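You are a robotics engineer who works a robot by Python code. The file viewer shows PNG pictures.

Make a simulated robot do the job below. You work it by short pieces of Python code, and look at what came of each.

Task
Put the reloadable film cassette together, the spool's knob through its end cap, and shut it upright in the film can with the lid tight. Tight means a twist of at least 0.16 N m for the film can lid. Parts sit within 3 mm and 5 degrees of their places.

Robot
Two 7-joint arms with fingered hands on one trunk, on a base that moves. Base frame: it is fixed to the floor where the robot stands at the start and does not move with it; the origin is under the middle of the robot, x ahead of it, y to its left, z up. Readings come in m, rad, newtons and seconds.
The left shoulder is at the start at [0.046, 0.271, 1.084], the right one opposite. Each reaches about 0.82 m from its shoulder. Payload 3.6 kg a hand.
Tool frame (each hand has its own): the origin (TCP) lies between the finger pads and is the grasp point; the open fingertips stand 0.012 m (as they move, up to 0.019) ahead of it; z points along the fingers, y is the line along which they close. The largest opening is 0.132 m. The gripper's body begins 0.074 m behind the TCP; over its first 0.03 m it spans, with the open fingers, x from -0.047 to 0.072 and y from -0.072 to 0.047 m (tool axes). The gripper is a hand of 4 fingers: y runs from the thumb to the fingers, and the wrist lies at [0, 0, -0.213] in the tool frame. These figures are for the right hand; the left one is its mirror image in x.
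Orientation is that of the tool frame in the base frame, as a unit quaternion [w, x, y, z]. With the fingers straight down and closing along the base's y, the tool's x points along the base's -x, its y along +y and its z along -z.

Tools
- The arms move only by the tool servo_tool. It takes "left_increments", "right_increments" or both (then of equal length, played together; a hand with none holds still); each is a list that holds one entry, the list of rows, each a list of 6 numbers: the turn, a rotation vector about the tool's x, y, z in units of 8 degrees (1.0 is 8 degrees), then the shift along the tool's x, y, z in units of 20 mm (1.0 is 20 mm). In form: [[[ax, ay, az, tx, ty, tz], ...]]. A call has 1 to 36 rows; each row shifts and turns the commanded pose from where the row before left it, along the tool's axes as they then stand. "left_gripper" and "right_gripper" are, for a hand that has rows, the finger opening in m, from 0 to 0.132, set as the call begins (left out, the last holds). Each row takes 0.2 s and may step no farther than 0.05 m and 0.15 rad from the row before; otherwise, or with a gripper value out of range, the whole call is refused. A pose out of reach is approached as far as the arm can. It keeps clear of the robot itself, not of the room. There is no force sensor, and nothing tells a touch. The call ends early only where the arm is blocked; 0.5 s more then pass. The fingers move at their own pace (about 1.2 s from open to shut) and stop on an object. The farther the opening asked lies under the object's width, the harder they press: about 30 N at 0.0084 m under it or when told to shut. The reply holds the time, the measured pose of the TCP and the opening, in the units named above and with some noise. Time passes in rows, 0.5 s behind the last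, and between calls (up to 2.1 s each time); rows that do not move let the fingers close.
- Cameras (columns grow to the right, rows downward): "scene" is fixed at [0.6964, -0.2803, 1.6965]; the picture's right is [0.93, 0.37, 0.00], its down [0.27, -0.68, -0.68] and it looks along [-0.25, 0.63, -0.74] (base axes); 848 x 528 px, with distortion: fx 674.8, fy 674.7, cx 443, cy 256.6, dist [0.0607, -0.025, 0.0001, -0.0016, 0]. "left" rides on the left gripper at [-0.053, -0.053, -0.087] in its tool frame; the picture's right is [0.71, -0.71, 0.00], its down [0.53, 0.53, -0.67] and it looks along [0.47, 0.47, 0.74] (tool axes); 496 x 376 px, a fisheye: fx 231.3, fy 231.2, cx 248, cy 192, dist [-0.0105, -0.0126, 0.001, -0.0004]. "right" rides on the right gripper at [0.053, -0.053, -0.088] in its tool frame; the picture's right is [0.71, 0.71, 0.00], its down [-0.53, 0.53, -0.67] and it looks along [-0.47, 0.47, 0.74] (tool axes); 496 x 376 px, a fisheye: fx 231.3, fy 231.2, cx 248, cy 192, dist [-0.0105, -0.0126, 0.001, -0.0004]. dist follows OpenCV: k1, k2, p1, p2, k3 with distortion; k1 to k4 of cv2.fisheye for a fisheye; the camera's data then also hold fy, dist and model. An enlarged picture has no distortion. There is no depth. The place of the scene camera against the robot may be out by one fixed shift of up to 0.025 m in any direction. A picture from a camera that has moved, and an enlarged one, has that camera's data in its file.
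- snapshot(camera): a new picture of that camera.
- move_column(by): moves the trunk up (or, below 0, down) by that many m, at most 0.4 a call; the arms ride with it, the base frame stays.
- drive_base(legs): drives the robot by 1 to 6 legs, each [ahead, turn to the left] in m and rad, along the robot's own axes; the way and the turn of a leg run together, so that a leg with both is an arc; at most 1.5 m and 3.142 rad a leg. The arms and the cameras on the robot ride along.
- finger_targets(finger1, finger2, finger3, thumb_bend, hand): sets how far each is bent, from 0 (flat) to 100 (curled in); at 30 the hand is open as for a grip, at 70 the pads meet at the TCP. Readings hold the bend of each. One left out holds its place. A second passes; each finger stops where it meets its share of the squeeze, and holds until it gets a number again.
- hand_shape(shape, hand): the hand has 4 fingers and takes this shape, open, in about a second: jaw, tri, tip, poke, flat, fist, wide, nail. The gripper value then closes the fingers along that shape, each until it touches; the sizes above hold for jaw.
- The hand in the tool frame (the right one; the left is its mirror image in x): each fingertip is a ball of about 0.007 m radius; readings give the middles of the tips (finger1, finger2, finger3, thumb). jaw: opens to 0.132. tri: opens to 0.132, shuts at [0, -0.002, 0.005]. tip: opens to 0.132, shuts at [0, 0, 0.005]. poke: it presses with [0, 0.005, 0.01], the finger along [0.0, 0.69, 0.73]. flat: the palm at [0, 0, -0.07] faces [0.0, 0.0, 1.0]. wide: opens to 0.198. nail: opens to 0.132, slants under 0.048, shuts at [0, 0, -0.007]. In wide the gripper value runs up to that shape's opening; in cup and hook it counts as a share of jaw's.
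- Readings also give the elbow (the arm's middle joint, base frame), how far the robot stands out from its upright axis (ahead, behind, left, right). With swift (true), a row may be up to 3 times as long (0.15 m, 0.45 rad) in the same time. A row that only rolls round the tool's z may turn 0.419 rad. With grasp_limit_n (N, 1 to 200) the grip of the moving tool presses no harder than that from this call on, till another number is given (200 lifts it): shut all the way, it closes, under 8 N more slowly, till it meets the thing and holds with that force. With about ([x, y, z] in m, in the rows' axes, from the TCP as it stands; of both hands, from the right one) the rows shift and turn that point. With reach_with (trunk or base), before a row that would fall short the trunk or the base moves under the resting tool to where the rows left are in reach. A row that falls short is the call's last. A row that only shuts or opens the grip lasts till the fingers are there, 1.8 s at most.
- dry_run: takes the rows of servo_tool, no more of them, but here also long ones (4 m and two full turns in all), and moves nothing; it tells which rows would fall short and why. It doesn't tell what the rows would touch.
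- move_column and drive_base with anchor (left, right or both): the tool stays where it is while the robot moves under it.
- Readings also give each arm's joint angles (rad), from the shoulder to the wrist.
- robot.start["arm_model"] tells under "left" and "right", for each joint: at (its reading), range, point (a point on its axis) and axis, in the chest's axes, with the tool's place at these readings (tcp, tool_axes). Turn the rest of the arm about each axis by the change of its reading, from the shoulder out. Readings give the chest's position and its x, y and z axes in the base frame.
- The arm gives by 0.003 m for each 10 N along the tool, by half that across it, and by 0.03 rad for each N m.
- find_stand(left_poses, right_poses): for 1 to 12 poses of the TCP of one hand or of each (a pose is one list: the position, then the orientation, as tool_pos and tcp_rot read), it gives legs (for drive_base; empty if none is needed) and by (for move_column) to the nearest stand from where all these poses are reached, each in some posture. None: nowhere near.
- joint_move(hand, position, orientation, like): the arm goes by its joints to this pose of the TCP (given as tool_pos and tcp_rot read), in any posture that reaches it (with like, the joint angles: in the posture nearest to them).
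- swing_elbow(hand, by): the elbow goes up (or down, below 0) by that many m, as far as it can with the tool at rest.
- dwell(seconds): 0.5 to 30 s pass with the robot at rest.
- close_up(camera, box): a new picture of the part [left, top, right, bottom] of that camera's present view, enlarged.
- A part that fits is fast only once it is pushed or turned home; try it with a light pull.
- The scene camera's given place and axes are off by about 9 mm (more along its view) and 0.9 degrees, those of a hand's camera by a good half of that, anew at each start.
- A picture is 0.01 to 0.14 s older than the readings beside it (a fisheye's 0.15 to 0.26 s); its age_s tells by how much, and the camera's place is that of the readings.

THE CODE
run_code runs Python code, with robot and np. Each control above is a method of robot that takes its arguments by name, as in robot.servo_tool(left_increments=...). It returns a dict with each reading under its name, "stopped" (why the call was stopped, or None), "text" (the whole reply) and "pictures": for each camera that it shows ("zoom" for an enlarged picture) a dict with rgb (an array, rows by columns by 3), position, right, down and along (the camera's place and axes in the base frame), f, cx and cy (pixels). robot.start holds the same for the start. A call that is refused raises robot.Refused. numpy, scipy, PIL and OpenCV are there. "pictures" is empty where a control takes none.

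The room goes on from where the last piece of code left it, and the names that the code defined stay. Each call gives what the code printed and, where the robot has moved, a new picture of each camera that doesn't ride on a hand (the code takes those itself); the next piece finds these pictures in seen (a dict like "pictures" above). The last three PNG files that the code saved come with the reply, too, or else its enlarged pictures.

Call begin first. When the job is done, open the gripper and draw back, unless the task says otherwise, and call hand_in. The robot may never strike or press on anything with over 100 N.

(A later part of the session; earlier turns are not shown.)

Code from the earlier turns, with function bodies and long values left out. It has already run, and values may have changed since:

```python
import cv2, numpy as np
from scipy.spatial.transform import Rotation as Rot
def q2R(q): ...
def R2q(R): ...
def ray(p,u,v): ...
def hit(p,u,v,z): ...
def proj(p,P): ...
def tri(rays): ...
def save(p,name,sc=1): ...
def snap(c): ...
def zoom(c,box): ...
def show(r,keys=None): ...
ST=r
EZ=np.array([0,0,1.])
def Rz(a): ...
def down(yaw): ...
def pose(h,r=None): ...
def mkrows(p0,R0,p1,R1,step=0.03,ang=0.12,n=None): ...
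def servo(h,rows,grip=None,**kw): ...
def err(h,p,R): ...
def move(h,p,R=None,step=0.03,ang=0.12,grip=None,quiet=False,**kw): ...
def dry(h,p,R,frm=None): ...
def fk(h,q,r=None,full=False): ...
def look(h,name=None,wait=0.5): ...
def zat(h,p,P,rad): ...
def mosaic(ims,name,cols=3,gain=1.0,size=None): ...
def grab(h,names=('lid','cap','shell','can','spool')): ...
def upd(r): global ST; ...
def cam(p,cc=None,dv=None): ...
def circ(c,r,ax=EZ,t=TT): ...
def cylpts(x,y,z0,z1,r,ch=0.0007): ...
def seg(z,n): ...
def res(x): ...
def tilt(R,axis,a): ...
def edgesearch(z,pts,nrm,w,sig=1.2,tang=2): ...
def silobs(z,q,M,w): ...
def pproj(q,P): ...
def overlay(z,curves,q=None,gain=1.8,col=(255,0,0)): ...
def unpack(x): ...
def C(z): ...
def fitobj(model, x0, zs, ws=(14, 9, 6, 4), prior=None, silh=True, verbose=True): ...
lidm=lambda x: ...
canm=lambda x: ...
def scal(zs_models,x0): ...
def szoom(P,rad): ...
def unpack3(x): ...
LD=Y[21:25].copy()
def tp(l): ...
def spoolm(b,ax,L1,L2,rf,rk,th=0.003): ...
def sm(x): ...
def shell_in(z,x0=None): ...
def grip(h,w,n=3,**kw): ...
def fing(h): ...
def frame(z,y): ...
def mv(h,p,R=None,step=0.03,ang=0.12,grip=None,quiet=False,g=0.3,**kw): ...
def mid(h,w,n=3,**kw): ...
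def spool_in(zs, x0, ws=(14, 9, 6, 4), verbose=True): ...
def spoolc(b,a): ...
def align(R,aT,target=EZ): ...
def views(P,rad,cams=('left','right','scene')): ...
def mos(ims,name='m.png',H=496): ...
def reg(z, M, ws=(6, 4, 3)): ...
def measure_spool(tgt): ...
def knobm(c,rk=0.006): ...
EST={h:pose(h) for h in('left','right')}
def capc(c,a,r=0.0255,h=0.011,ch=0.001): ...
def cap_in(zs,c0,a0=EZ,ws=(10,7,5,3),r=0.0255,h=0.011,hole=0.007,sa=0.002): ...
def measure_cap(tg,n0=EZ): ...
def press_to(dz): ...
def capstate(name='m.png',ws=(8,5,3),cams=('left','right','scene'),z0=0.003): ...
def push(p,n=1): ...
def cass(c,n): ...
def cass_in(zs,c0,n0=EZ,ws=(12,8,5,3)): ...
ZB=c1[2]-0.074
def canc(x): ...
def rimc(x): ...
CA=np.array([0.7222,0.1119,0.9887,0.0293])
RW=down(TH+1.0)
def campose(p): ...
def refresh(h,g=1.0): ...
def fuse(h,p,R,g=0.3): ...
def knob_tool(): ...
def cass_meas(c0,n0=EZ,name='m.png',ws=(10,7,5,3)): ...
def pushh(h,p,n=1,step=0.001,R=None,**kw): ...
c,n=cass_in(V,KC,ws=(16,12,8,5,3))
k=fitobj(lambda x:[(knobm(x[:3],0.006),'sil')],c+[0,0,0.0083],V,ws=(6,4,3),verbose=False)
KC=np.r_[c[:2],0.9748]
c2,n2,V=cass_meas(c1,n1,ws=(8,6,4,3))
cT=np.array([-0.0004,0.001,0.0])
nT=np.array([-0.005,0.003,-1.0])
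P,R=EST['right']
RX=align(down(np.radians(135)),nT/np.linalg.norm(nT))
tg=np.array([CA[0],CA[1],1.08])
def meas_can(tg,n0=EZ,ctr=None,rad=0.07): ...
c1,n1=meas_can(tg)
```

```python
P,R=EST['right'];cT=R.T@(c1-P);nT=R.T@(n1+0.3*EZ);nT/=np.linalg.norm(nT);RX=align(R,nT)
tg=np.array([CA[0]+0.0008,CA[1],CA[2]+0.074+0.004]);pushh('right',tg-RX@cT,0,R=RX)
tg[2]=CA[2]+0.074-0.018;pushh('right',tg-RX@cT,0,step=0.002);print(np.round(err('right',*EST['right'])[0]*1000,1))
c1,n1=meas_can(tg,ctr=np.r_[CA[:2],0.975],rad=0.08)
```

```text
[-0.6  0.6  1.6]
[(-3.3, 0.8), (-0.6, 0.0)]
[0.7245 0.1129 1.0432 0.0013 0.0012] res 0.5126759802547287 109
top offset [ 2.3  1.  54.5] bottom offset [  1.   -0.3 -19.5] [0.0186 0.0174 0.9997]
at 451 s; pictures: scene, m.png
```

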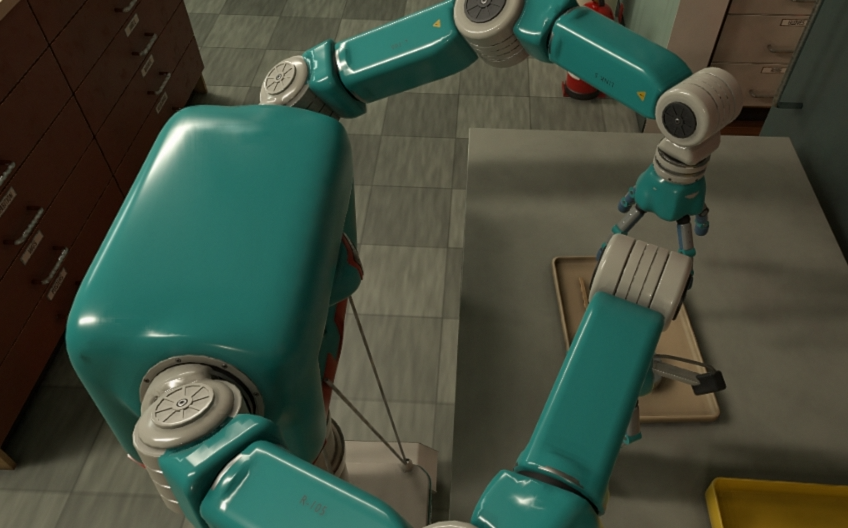

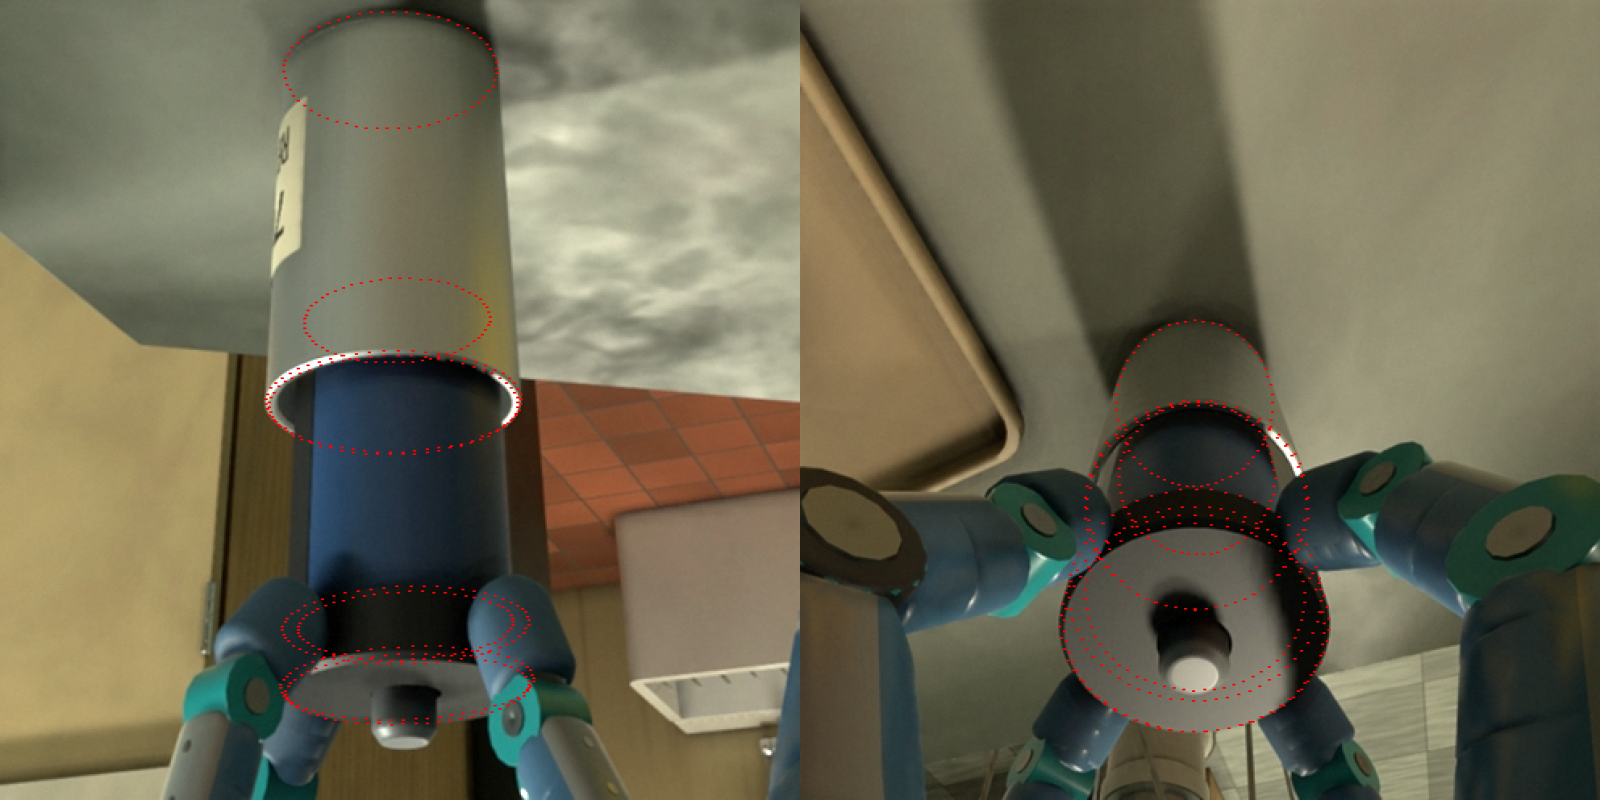

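```python
P,R=EST['right'];pushh('right',P+[-0.0009,-0.0005,-0.037],0,step=0.003);print(np.round(err('right',*EST['right'])[0]*1000,1))
c1,n1=meas_can(np.r_[CA[:2],CA[2]+0.0178],ctr=np.r_[CA[:2],0.975],rad=0.055)
```

```text
[-1.  -0.6 -1.2]
[(1.0, 1.3), (2.1, 0.2)]
[0.7236 0.1121 1.0082 0.0032 0.0001] res 0.7769440997865829 95
top offset [ 1.4  0.2 19.5] bottom offset [ -2.    0.1 -54.4] [0.0463 0.0008 0.9989]
at 454 s; pictures: scene, m.png
```

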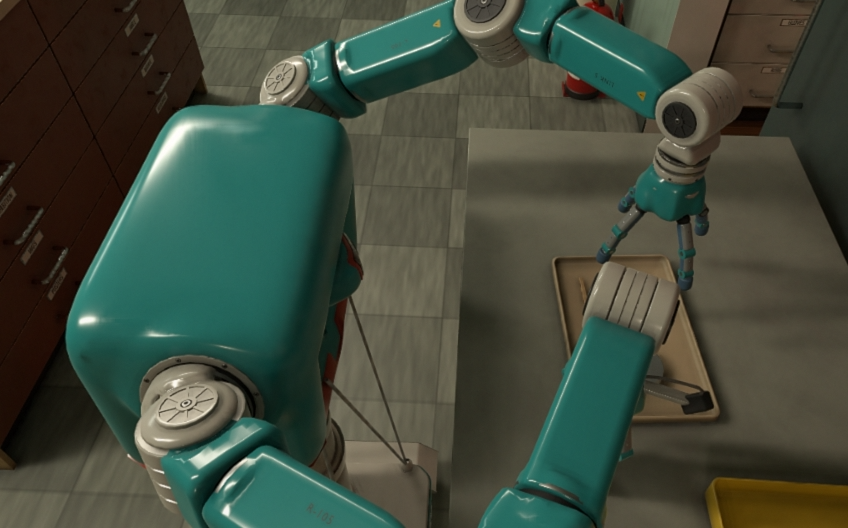

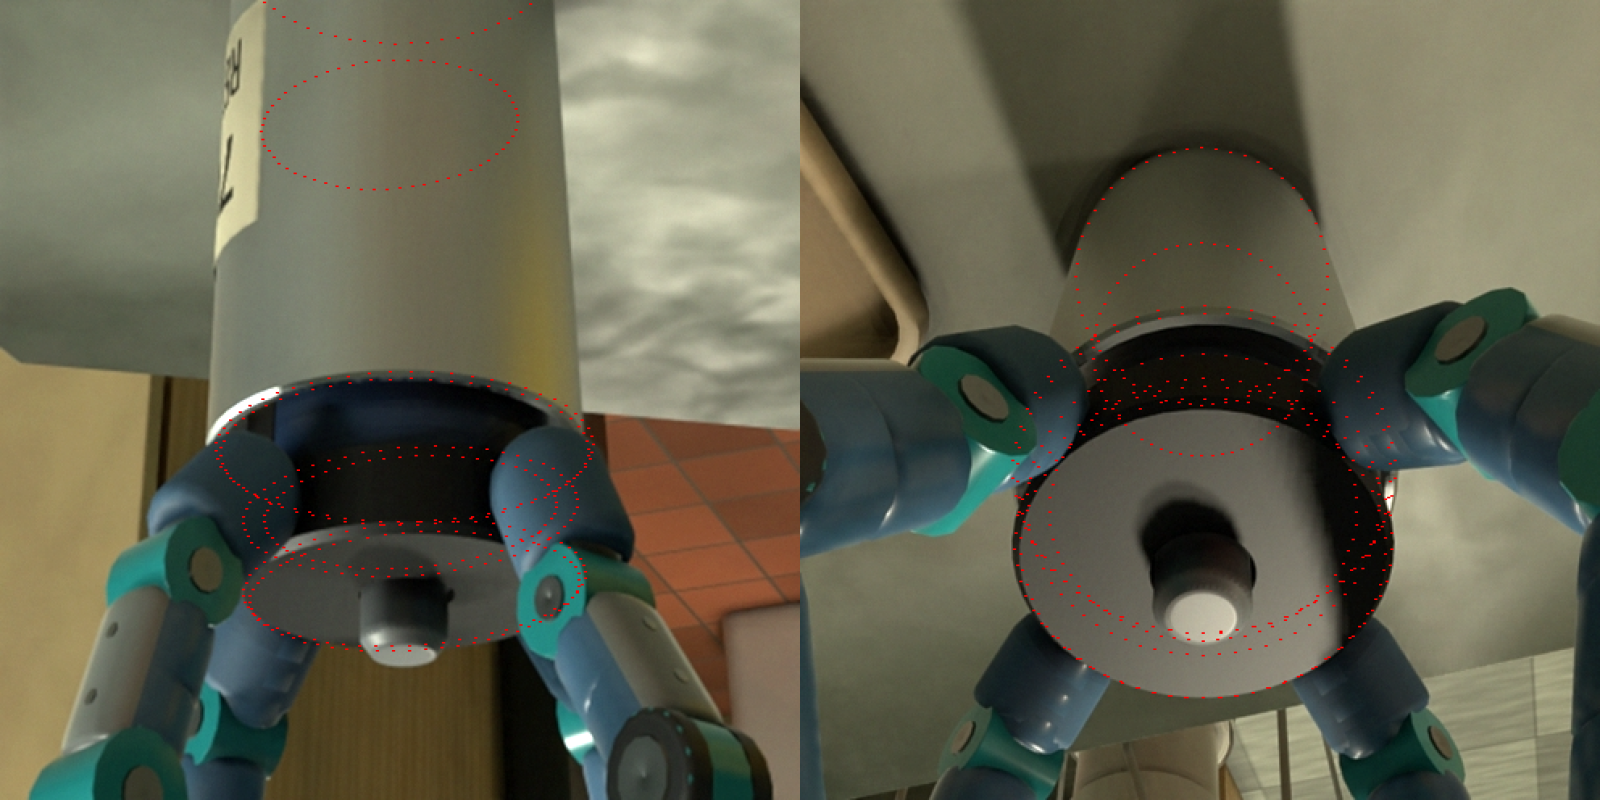

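```python
P,R=EST['right'];P=P+[-0.0009,-0.0001,0]
for dz in(0.004,0.006,0.0075,0.009):
    pushh('right',P-[0,0,dz],step=0.0015);p=look('right',wait=0);zc=(campose(p)[0][2]+pose('right')[0][2])/2
    print(dz,'aim',round(P[2]-dz,4),'is',round(zc,4),'over rim',round(zc-CA[2],4))
    if zc-(P[2]-dz)>0.0015 and dz>0.005: break
V=views(np.r_[CA[:2],0.985],0.045,('left','right'))
mos([overlay(z,[canc(CA),capc(np.r_[CA[:2],zc],EZ)],C(z),2.2) for z in V],H=900)
```

```text
0.004 aim 1.0033 is 1.0043 over rim 0.0156
0.006 aim 1.0013 is 1.0013 over rim 0.0126
0.0075 aim 0.9998 is 1.0008 over rim 0.0121
0.009 aim 0.9983 is 1.0005 over rim 0.0118
at 459 s; pictures: scene, m.png
```

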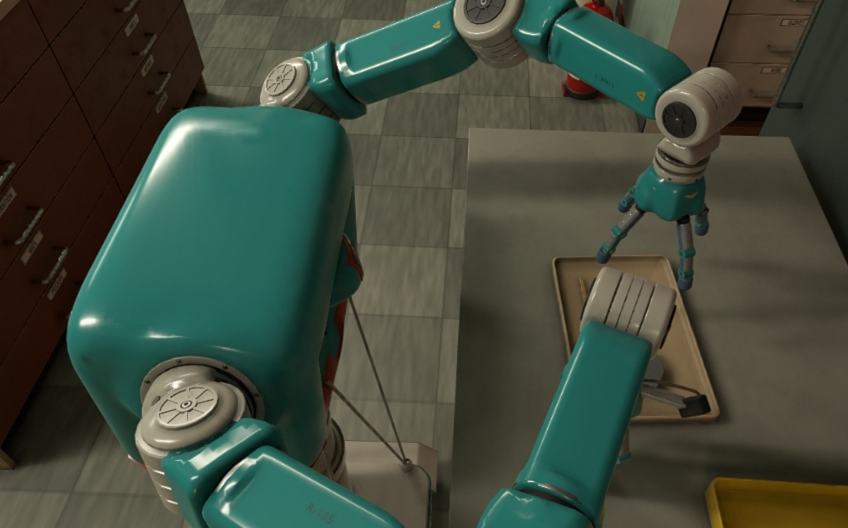

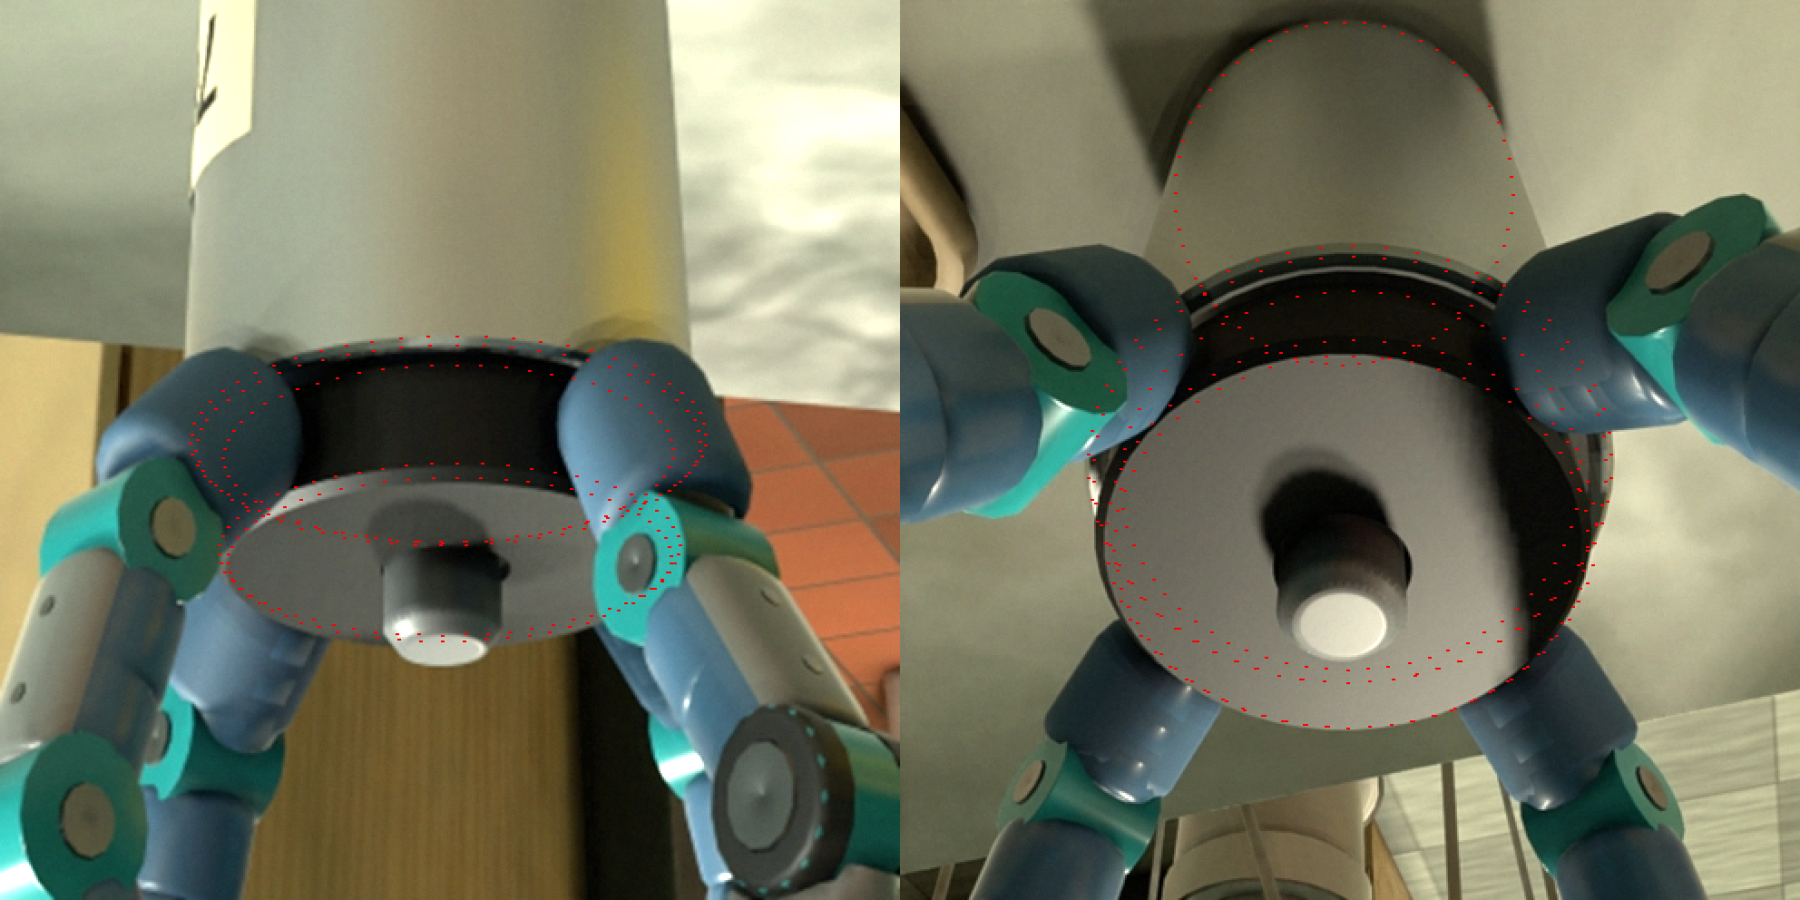

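```python
P,R=EST['right'];pushh('right',P+[0,0,0.0024],0);P,R=EST['right'];pushh('right',P+[-0.0005,-0.0005,0],1)
grip('right',0.044,3,grasp_limit_n=1);fing('right')
upd(robot.dwell(seconds=2));fing('right')
V0=views(np.r_[CA[:2],0.985],0.045,('left',))
grip('right',0.056,3);fing('right')
P,R=EST['right'];mv('right',P+[0,0,0.01],R,step=0.003);mv('right',P+[0,0,0.045],R,step=0.012,grip=0.09)
V=views(np.r_[CA[:2],0.975],0.05,('left','right'))
mos([overlay(z,[canc(CA)],C(z),2.2) for z in V0+V],H=660)
```

```text
right jaw w 0.0478 [56.0, 55.0, 55.0, 56.0] [[0.0307, -0.0003, 0.0053], [-0.0004, 0.0315, 0.0058], [-0.0314, -0.0003, 0.0042], [0.0004, -0.0304, 0.0055]]
right jaw w 0.0472 [55.0, 55.0, 55.0, 56.0] [[0.0307, -0.0003, 0.0053], [0.0, 0.0319, 0.0049], [-0.0314, -0.0003, 0.0042], [0.0004, -0.0304, 0.0055]]
right jaw w 0.0548 [53.0, 53.0, 53.0, 53.0] [[0.0347, -0.0003, 0.0052], [0.0002, 0.0354, 0.0047], [-0.0346, -0.0001, 0.0073], [0.0007, -0.0354, 0.0065]]
right [0.7207 0.1129 1.011 ] read-aim mm [0.1 1.4 0.3] deg [ 0.1 -0.1  0.1] w 0.0548
right [0.7231 0.1116 1.0459] read-aim mm [2.5 0.1 0.2] deg [ 0.1 -0.1  0.1] w 0.0895
at 469 s; pictures: scene, m.png
```

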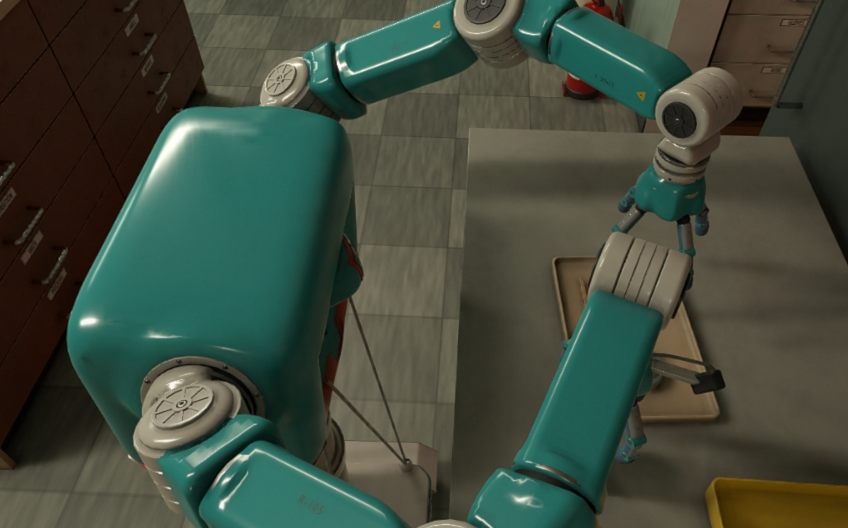

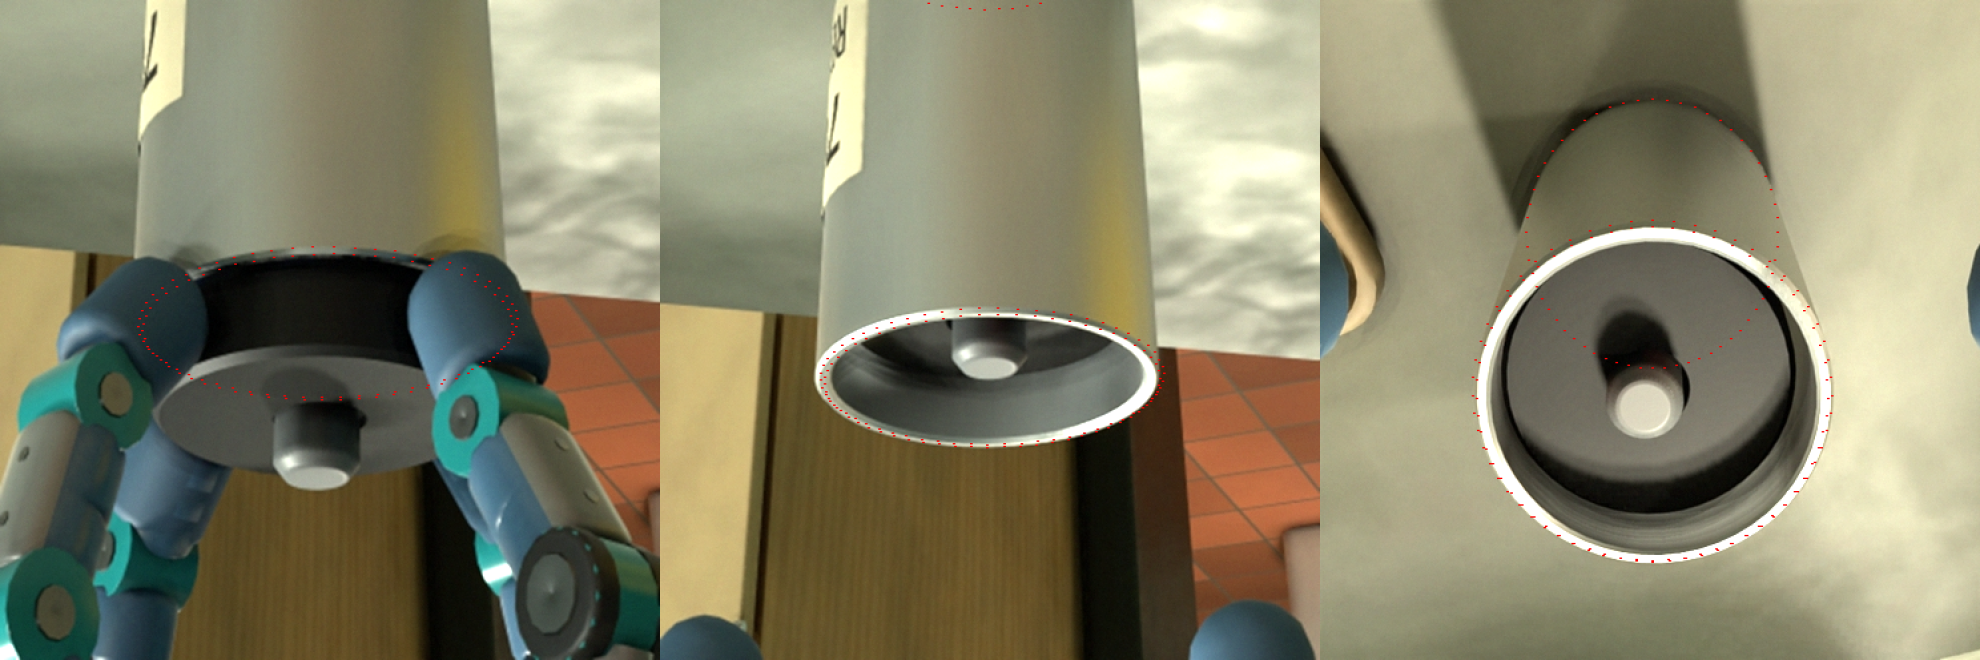

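```python
V2=[reg(z,rimc(CA),ws=(6,4,3)) for z in V]
k=fitobj(lambda x:[(knobm(x[:3],0.006),'sil')],np.r_[CA[:2],0.9855],V2,ws=(8,5,3),verbose=False);print('knob top vs rim centre',np.round((k-CA[:3])*1000,1))
ch=fitobj(lambda x:[(circ(x[:3],0.025),'ring')],np.r_[CA[:2],0.9772],V2[1:],ws=(8,5,3),prior=lambda x:[(x[2]-k[2]+0.0083)/0.0003],verbose=False);print('cap',np.round((ch-CA[:3])*1000,1),'cassette bottom over bench',round((ch[2]-0.074-ZB)*1000,1))
ims=[overlay(z,[knobm(k),circ(ch,0.025)],C(z),2) for z in V2]
mv('left',[0.66,0.50,1.06],down(np.radians(131)))
RLD=down(np.radians(200))
mv('right',[CA[0],CA[1]+0.02,1.06],RLD,grip=0.085,grasp_limit_n=12)
PLD=np.array([LD[0],LD[1],LD[2]-0.0005])
mv('right',np.r_[LD[:2],1.04],RLD);print(dry('right',PLD,RLD))
mv('right',PLD+[0,0,0.04],RLD,step=0.02);print(ST['right_joint angles'])
V=views(LD[:3]-[0,0,0.008],0.055,('right','left'))
l2=fitobj(lambda x:lidm(np.r_[x,LD[2:]]),LD[:2],V[:1],ws=(8,5,3));print(l2-LD[:2])
mos(ims+[overlay(z,[lidm(LD)[0][0]],C(z)) for z in V])
```

```text
knob top vs rim centre [ 0.3  0.3 -2.7]
cap [ 0.5  0.2 -7.7] cassette bottom over bench 6.6
left [0.6592 0.5008 1.0597] read-aim mm [-0.8  0.8 -0.3] deg [ 0.1 -0.2 -0.2] w 0.1313
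right [0.7228 0.1307 1.0592] read-aim mm [ 0.6 -1.2 -0.8] deg [-0.4  0.2 -0.2] w 0.0856
right [0.7698 0.2758 1.0393] read-aim mm [ 3.1 -0.1 -0.7] deg [-0.2  0.1 -0.3] w 0.0856
every row is in reach
right fingertips at the last pose, as now bent (base frame): [[0.811, 0.294, 0.918], [0.782, 0.231, 0.918], [0.719, 0.26, 0.917], [0.748, 0.323, 0.917]]
right [0.7691 0.2769 0.9625] read-aim mm [ 2.4  1.  -0.4] deg [-0.2  0.1 -0.3] w 0.0856
[1.766, 0.476, -1.311, 1.129, -1.403, 1.639, -0.565]
[0.7673 0.2763] res 0.8188609813247612 58
[0.0006 0.0004]
at 476 s; pictures: scene, m.png
```

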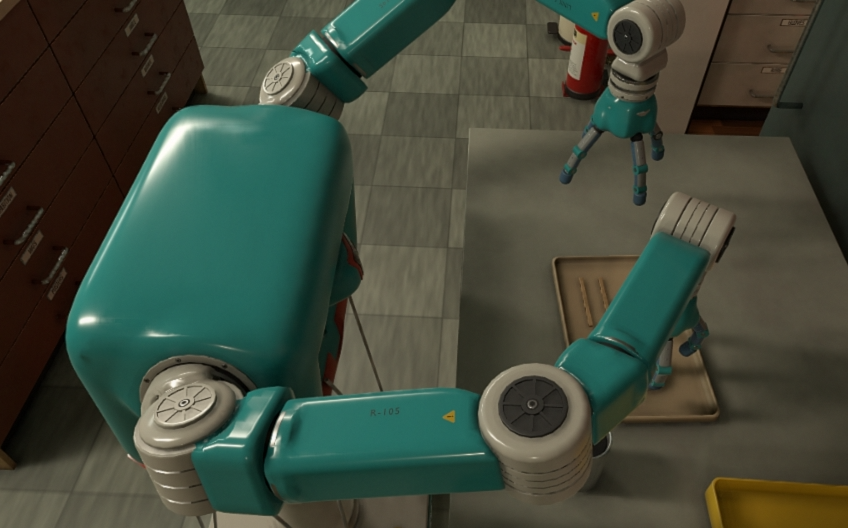

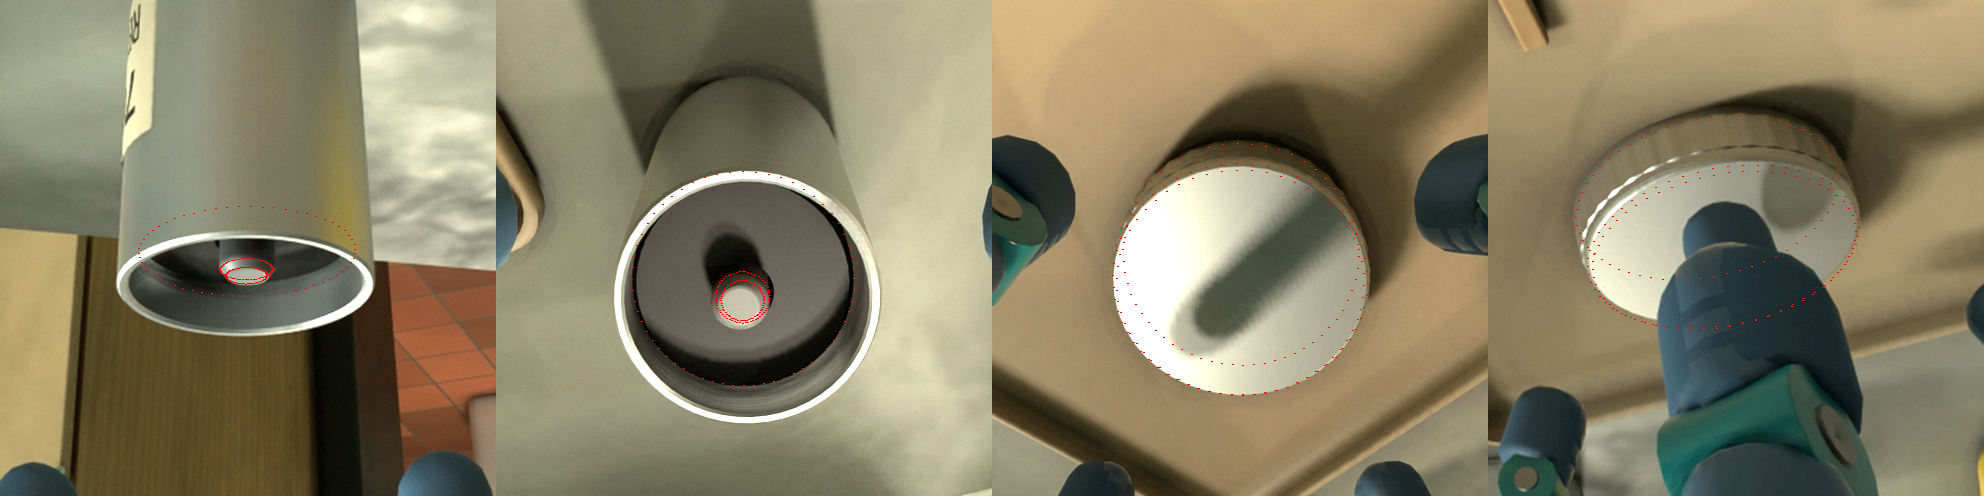

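```python
refresh('right',0.7);PLD=np.array([LD[0]+0.0002,LD[1]+0.0002,LD[2]-0.0015])
mv('right',PLD+[0,0,0.012],RLD,step=0.008,grip=0.074);refresh('right',0.4)
mv('right',PLD,RLD,step=0.003,g=0.2)
grip('right',0.04,4,grasp_limit_n=14);fing('right')
mv('right',PLD+[0,0,0.012],RLD,step=0.004,g=0.1);mv('right',PLD+[0,0,0.11],RLD,step=0.02,g=0.2);fing('right')
def lidc(c,n): return capc(c,n,0.0322,0.0164,0.0012)
c0=EST['right'][0]+[0,0,0.0015]
V=views(c0-[0,0,0.006],0.052,('right','left'))
c1,n1=cap_in(V,c0,r=0.0322,h=0.0164,hole=None,ws=(10,7,5,3));Pc,Rc=campose(V[0]);print('in tool',Rc.T@(c1-Pc),Rc.T@n1)
mos([overlay(z,[lidc(c1,n1)],C(z)) for z in V],H=800)
```

```text
right [0.7655 0.2758 0.9339] read-aim mm [-1.4 -0.3  0. ] deg [-0. -0.  0.] w 0.0726
right [0.767  0.2768 0.9217] read-aim mm [ 0.1  0.7 -0.2] deg [-0. -0.  0.] w 0.0734
right jaw w 0.0591 [52.0, 52.0, 52.0, 52.0] [[0.0353, 0.0007, 0.005], [0.0006, 0.037, 0.0058], [-0.0367, -0.0005, 0.0057], [-0.0009, -0.0356, 0.0044]]
right [0.767  0.2769 0.9334] read-aim mm [ 0.1  0.8 -0.5] deg [-0. -0.  0.] w 0.0591
right [0.7648 0.2748 1.0318] read-aim mm [-2.1 -1.3 -0.1] deg [0.1 0.  0. ] w 0.0591
right jaw w 0.0591 [52.0, 52.0, 52.0, 52.0] [[0.0353, 0.0007, 0.005], [0.0006, 0.037, 0.0058], [-0.0367, -0.0005, 0.0057], [-0.0009, -0.0356, 0.0044]]
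[0.7667 0.2758 1.0321 0.0013 0.0016] res 0.6291674753758043 66
in tool [ 0.      0.0013 -0.0009] [ 0.0346 -0.021  -0.9992]
at 483 s; pictures: scene, m.png
```

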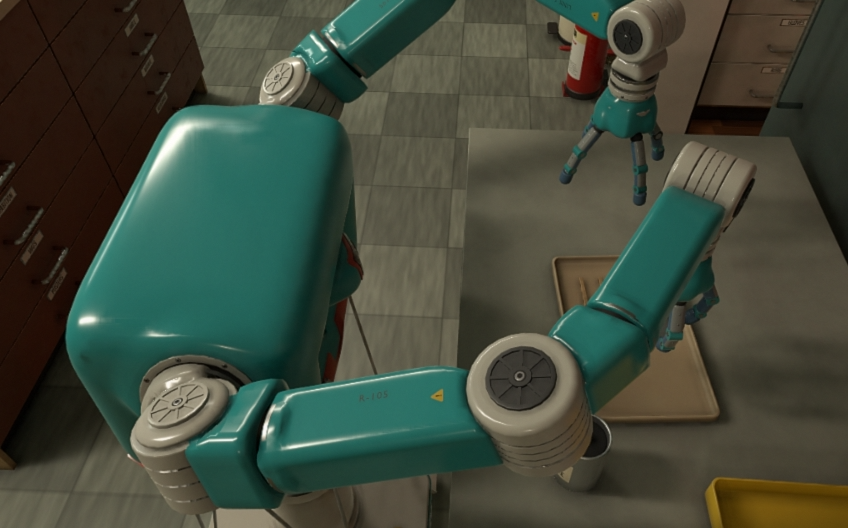

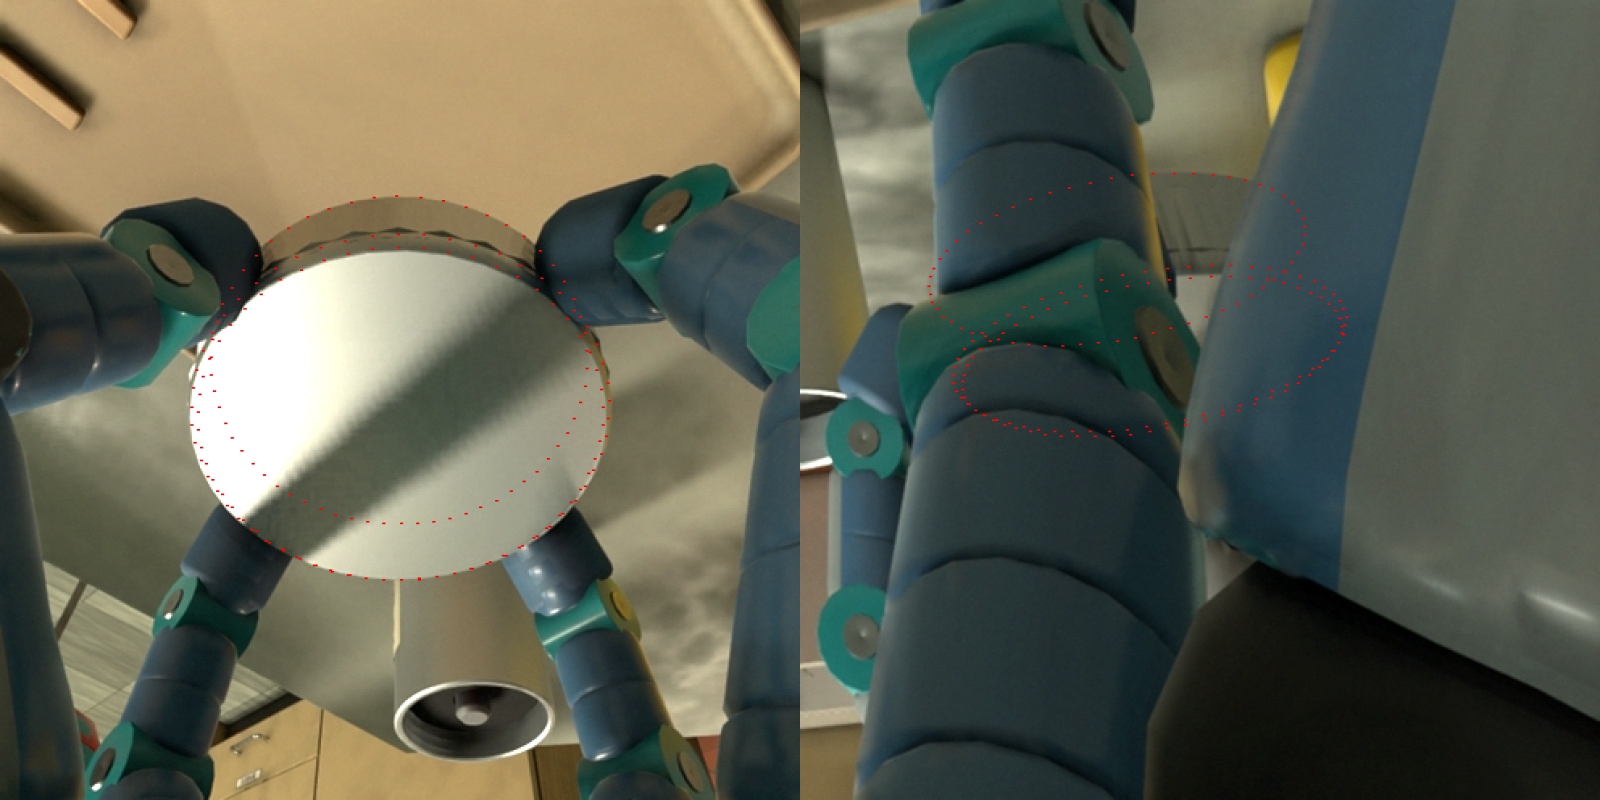

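```python
RS=down(np.radians(200))
mv('right',[CA[0],CA[1],1.03],RS,step=0.02);refresh('right',0.6)
az=np.radians(266);dd=np.array([np.cos(az),np.sin(az),0])
RV=tilt(down(np.radians(131)),np.cross(dd,EZ),np.radians(35));print(RV[:,2])
mv('left',[0.735,0.33,1.05],RV,grip=0.132);mv('left',[0.735,0.30,0.978],RV,step=0.015);print(ST['left_joint angles'])
def canside(x): return canc(np.r_[x[:2],CA[2:]])
LM=[]
def meas_lid(z0,n0=EZ,show=True):
    V=views(np.r_[CA[:2],0.975],0.065,('left','right'))
    V2=[reg(V[0],canc(CA),ws=(7,5,3)),V[1]]
    c0=np.r_[CA[:2],z0]
    c,n=cap_in(V2,c0,n0,r=0.0322,h=0.0164,hole=None,ws=(10,7,5,3))
    P,R=EST['right'];print('reg',round(V2[0]['cx']-V[0]['cx'],1),'lid-can',np.round((c-CA[:3])*1000,1),n,'tool',np.round(R.T@(c-P)*1000,1),R.T@n)
    return [overlay(z,[lidc(c,n),canc(CA)],C(z)) for z in V2],c,n
ims=[]
for yw in(200,290):
    RS=down(np.radians(yw));mv('right',[CA[0],CA[1],1.012],RS,step=0.006,ang=0.14);print(ST['right_joint angles'])
    refresh('right',0.4);im,c,n=meas_lid(1.013);ims+=im
mosaic(ims,'m.png',cols=2,size=700)
```

```text
right [0.7215 0.1128 1.0291] read-aim mm [-0.7  0.9 -0.9] deg [0.1 0.  0. ] w 0.0591
[-0.04   -0.5722 -0.8192]
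left [0.7362 0.3292 1.049 ] read-aim mm [ 1.2 -0.8 -1. ] deg [0.1 0.1 0. ] w 0.1313
left [0.7369 0.2994 0.9775] read-aim mm [ 1.9 -0.6 -0.5] deg [0.2 0.  0.2] w 0.1313
[1.826, 0.543, -1.559, 1.101, -0.672, 1.216, 1.15]
right [0.7226 0.1089 1.0119] read-aim mm [ 0.4 -3.  -0.1] deg [-0. -0.  0.] w 0.0591
[1.707, 1.049, -1.201, 1.826, -1.272, 1.689, -0.421]
[ 0.7227  0.1104  1.0125 -0.0036  0.0024] res 0.5646019495952085 84
reg -3.8 lid-can [ 0.5 -1.5 23.8] [-0.0715  0.0488  0.9962] tool [-0.   0.2 -0.7] [-0.0504 -0.0704 -0.9962]
right [0.7206 0.1119 1.0107] read-aim mm [-1.6 -0.  -1.3] deg [0.2 0.  0.1] w 0.0591
[1.6, 1.011, -1.056, 1.829, -1.333, 1.773, -1.96]
[ 0.7218  0.1139  1.0132 -0.0001  0.0024] res 0.4321410692032719 89
reg -4.4 lid-can [-0.4  2.  24.5] [-0.001   0.0489  0.9988] tool [ 1.6  1.2 -1.8] [ 0.048   0.0161 -0.9987]
at 493 s; pictures: scene, m.png
```

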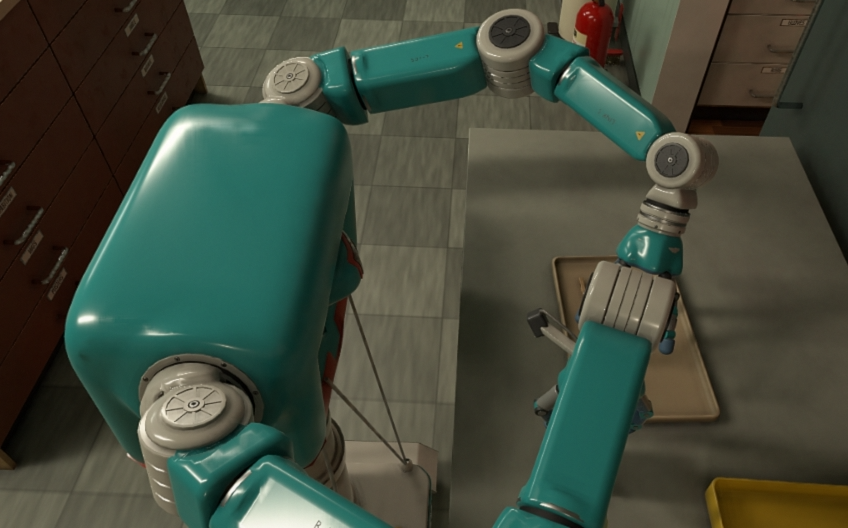

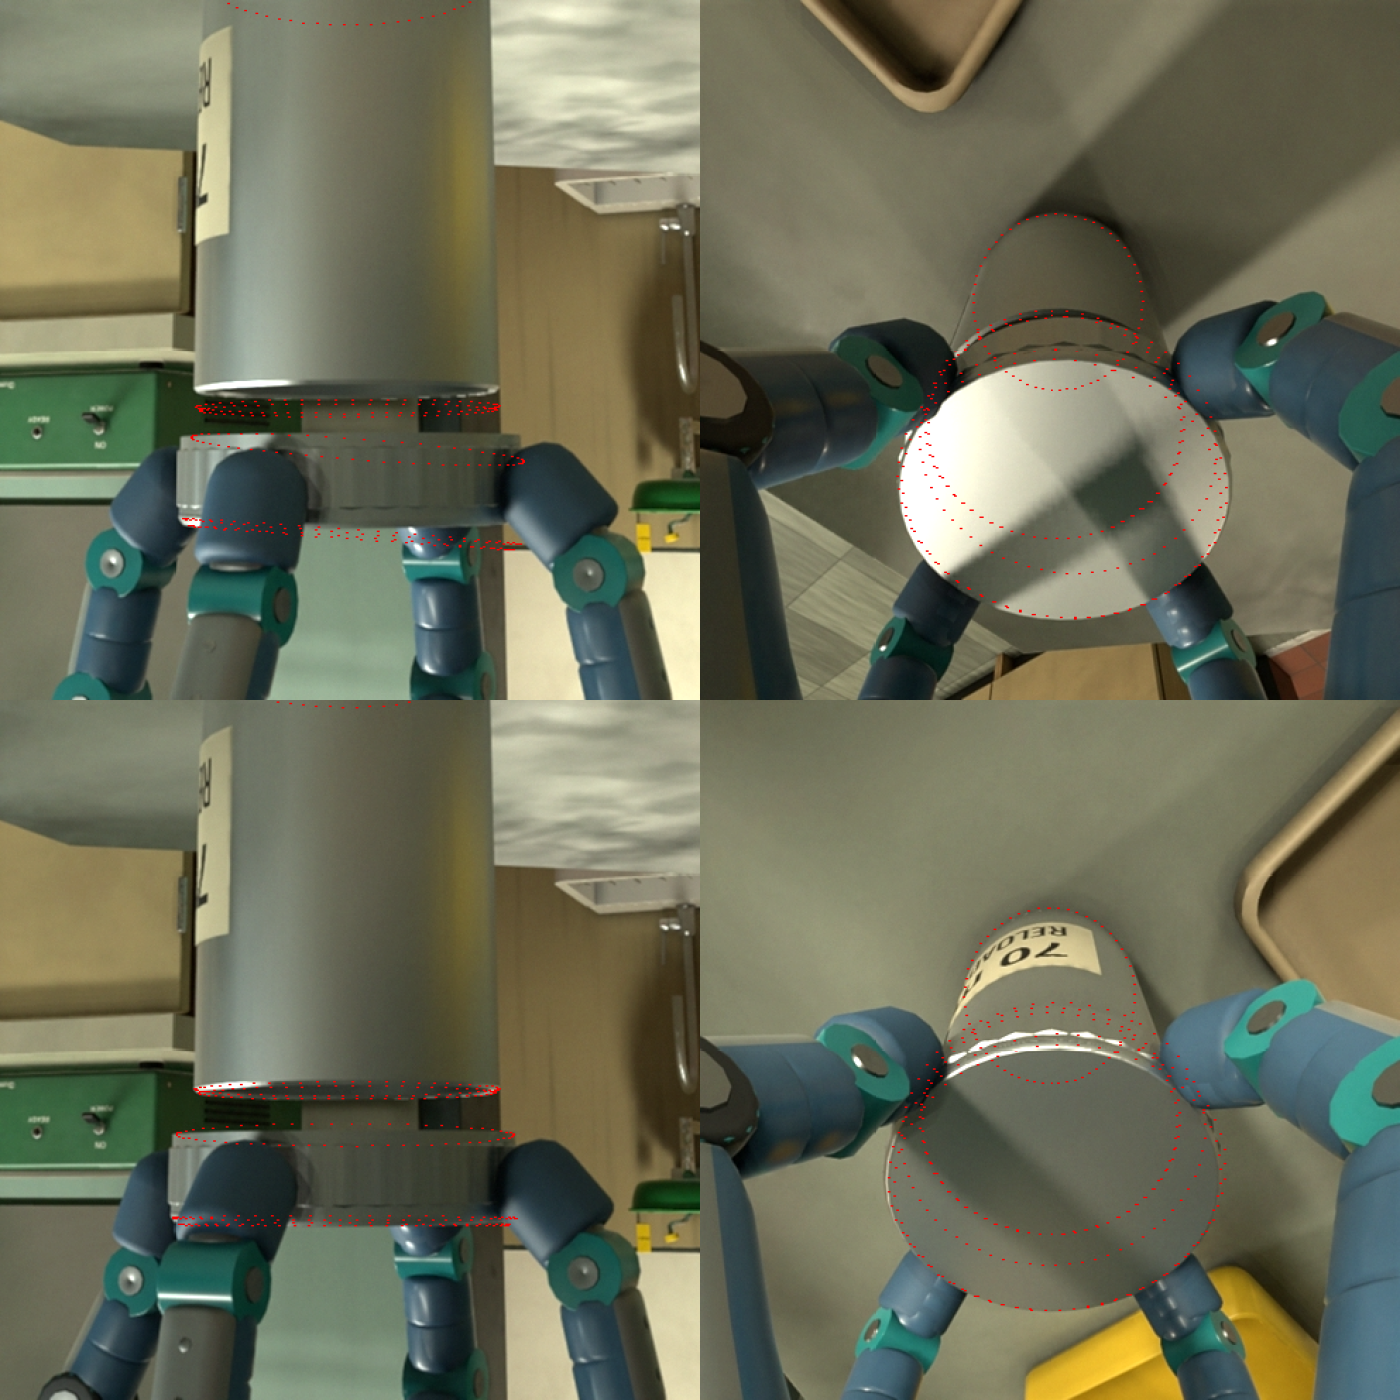

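```python
RS=down(np.radians(315));mv('right',[CA[0],CA[1]+0.0003,1.0068],RS,step=0.003,ang=0.14,g=0.2);print(ST['right_joint angles'])
def lid_off(z0):
    V=views(np.r_[CA[:2],0.99],0.042,('left',))+views(np.r_[CA[:2],0.975],0.062,('right',))
    zr=V[1]
    l=fitobj(lambda x:[(circ([x[0],x[1],z0],0.0312),'ring')],CA[:2],[zr],ws=(10,6,4),verbose=False)
    cn=fitobj(lambda x:[(canside(x),'sil')],CA[:2],[zr],ws=(7,5,3),verbose=False)
    print('right cam: lid',np.round((l-CA[:2])*1000,1),'can',np.round((cn-CA[:2])*1000,1))
    q=C(V[0]);print('left px per mm',q['f']/np.linalg.norm(q['position']-CA[:3])/1000*900/496)
    mos([overlay(V[0],[],q,2.0),overlay(zr,[circ(np.r_[l,z0],0.0312),canside(cn)],C(zr))],H=900);return V
V=lid_off(1.008)
```

```text
right [0.7222 0.1134 1.0071] read-aim mm [-0.   1.2  0.3] deg [-0.  -0.1  0.3] w 0.0591
[1.602, 1.004, -1.065, 1.827, -1.342, 1.773, -2.4]
right cam: lid [2.3 2.3] can [ 4.4 -0. ]
left px per mm 10.052169160690092
at 496 s; pictures: scene, m.png
```

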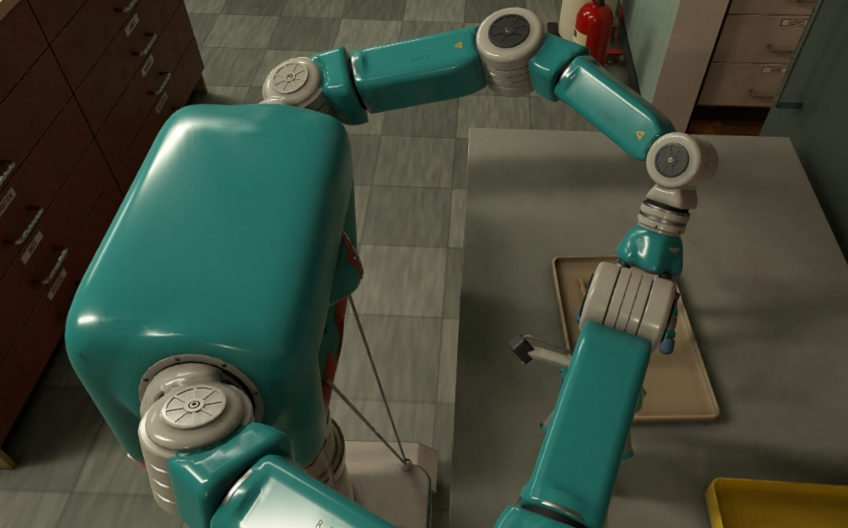

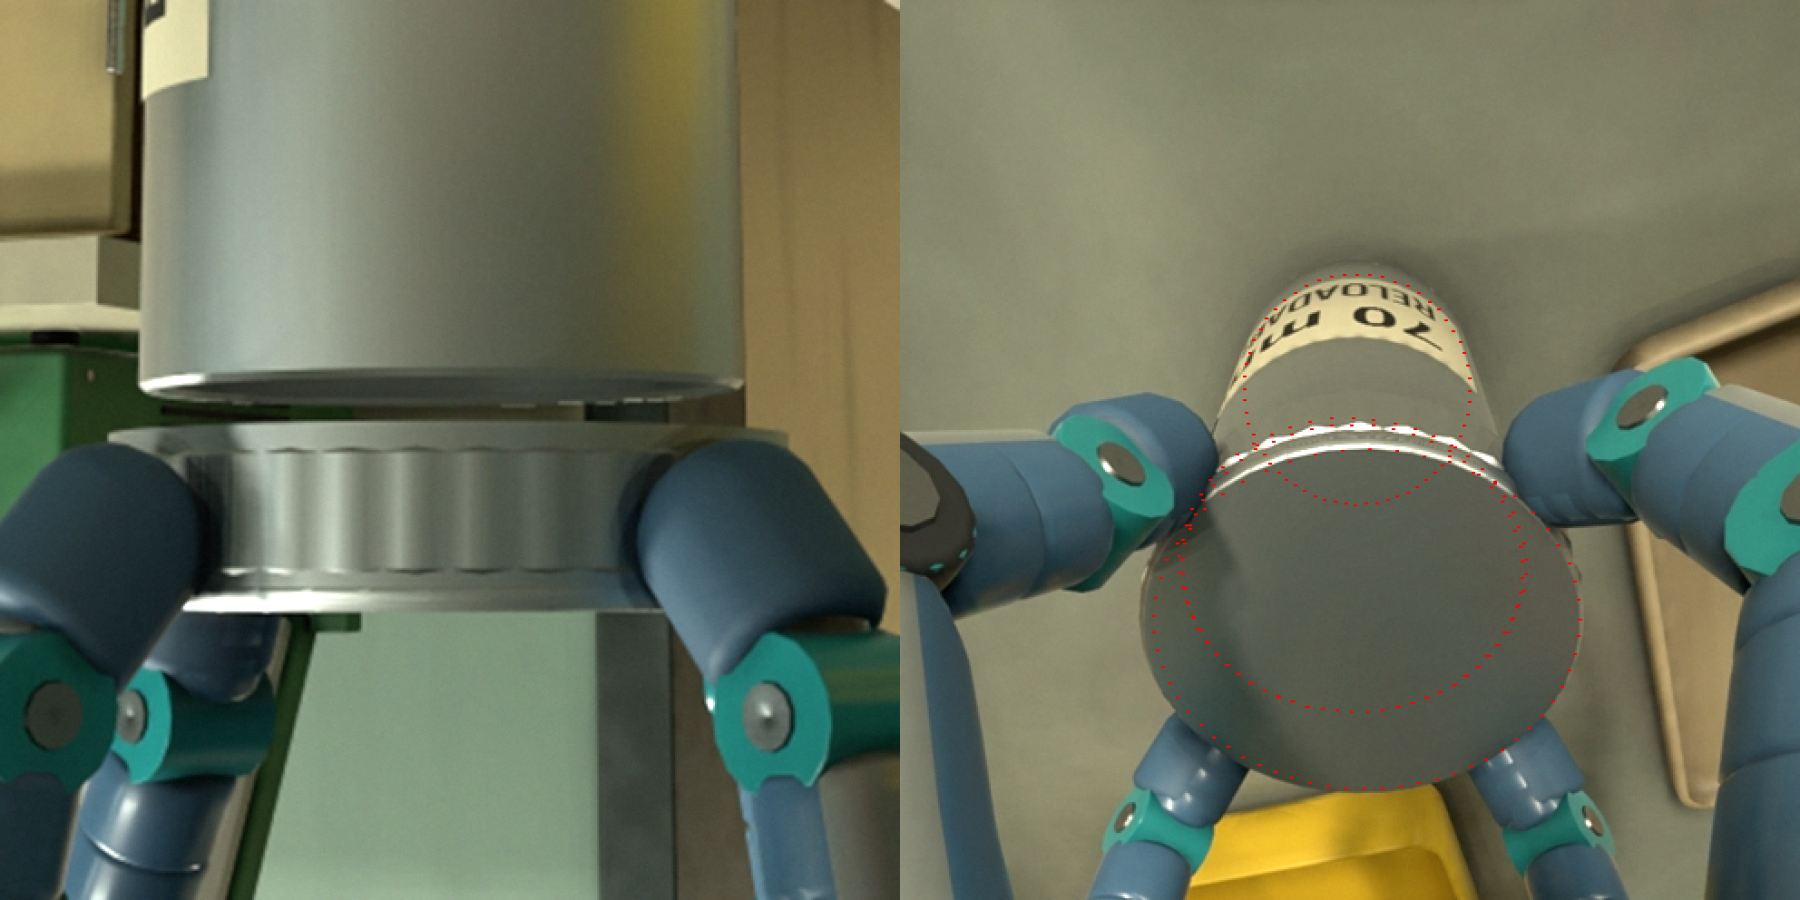

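```python
P,R=EST['right'];P=P+[-0.0006,-0.0012,0]
def where(h):
    p=look(h,wait=0);Pc,Rc=campose(p);Pr,Rr=pose(h);return (Pc+Pr)/2,Rot.from_matrix(np.array([Rc,Rr])).mean().as_matrix()
pushh('right',P-[0,0,0.001],1)
for dz in(0.005,0.008,0.011,0.014,0.016,0.018,0.020,0.022):
    pushh('right',P-[0,0,dz],step=0.001);Pm,Rm=where('right');e=Pm-EST['right'][0]
    print(dz,'read-aim',np.round(e*1000,1),'TCP over rim',round((Pm[2]-CA[2])*1000,1))
    if e[2]>0.002: break
V=views(np.r_[CA[:2],0.965],0.07,('left',))+views(np.r_[CA[:2],0.97],0.062,('right',))
mos([overlay(z,[canc(CA)],C(z)) for z in V],H=900)
```

```text
0.005 read-aim [0.6 0.4 2.1] TCP over rim 15.3
at 499 s; pictures: scene, m.png
```

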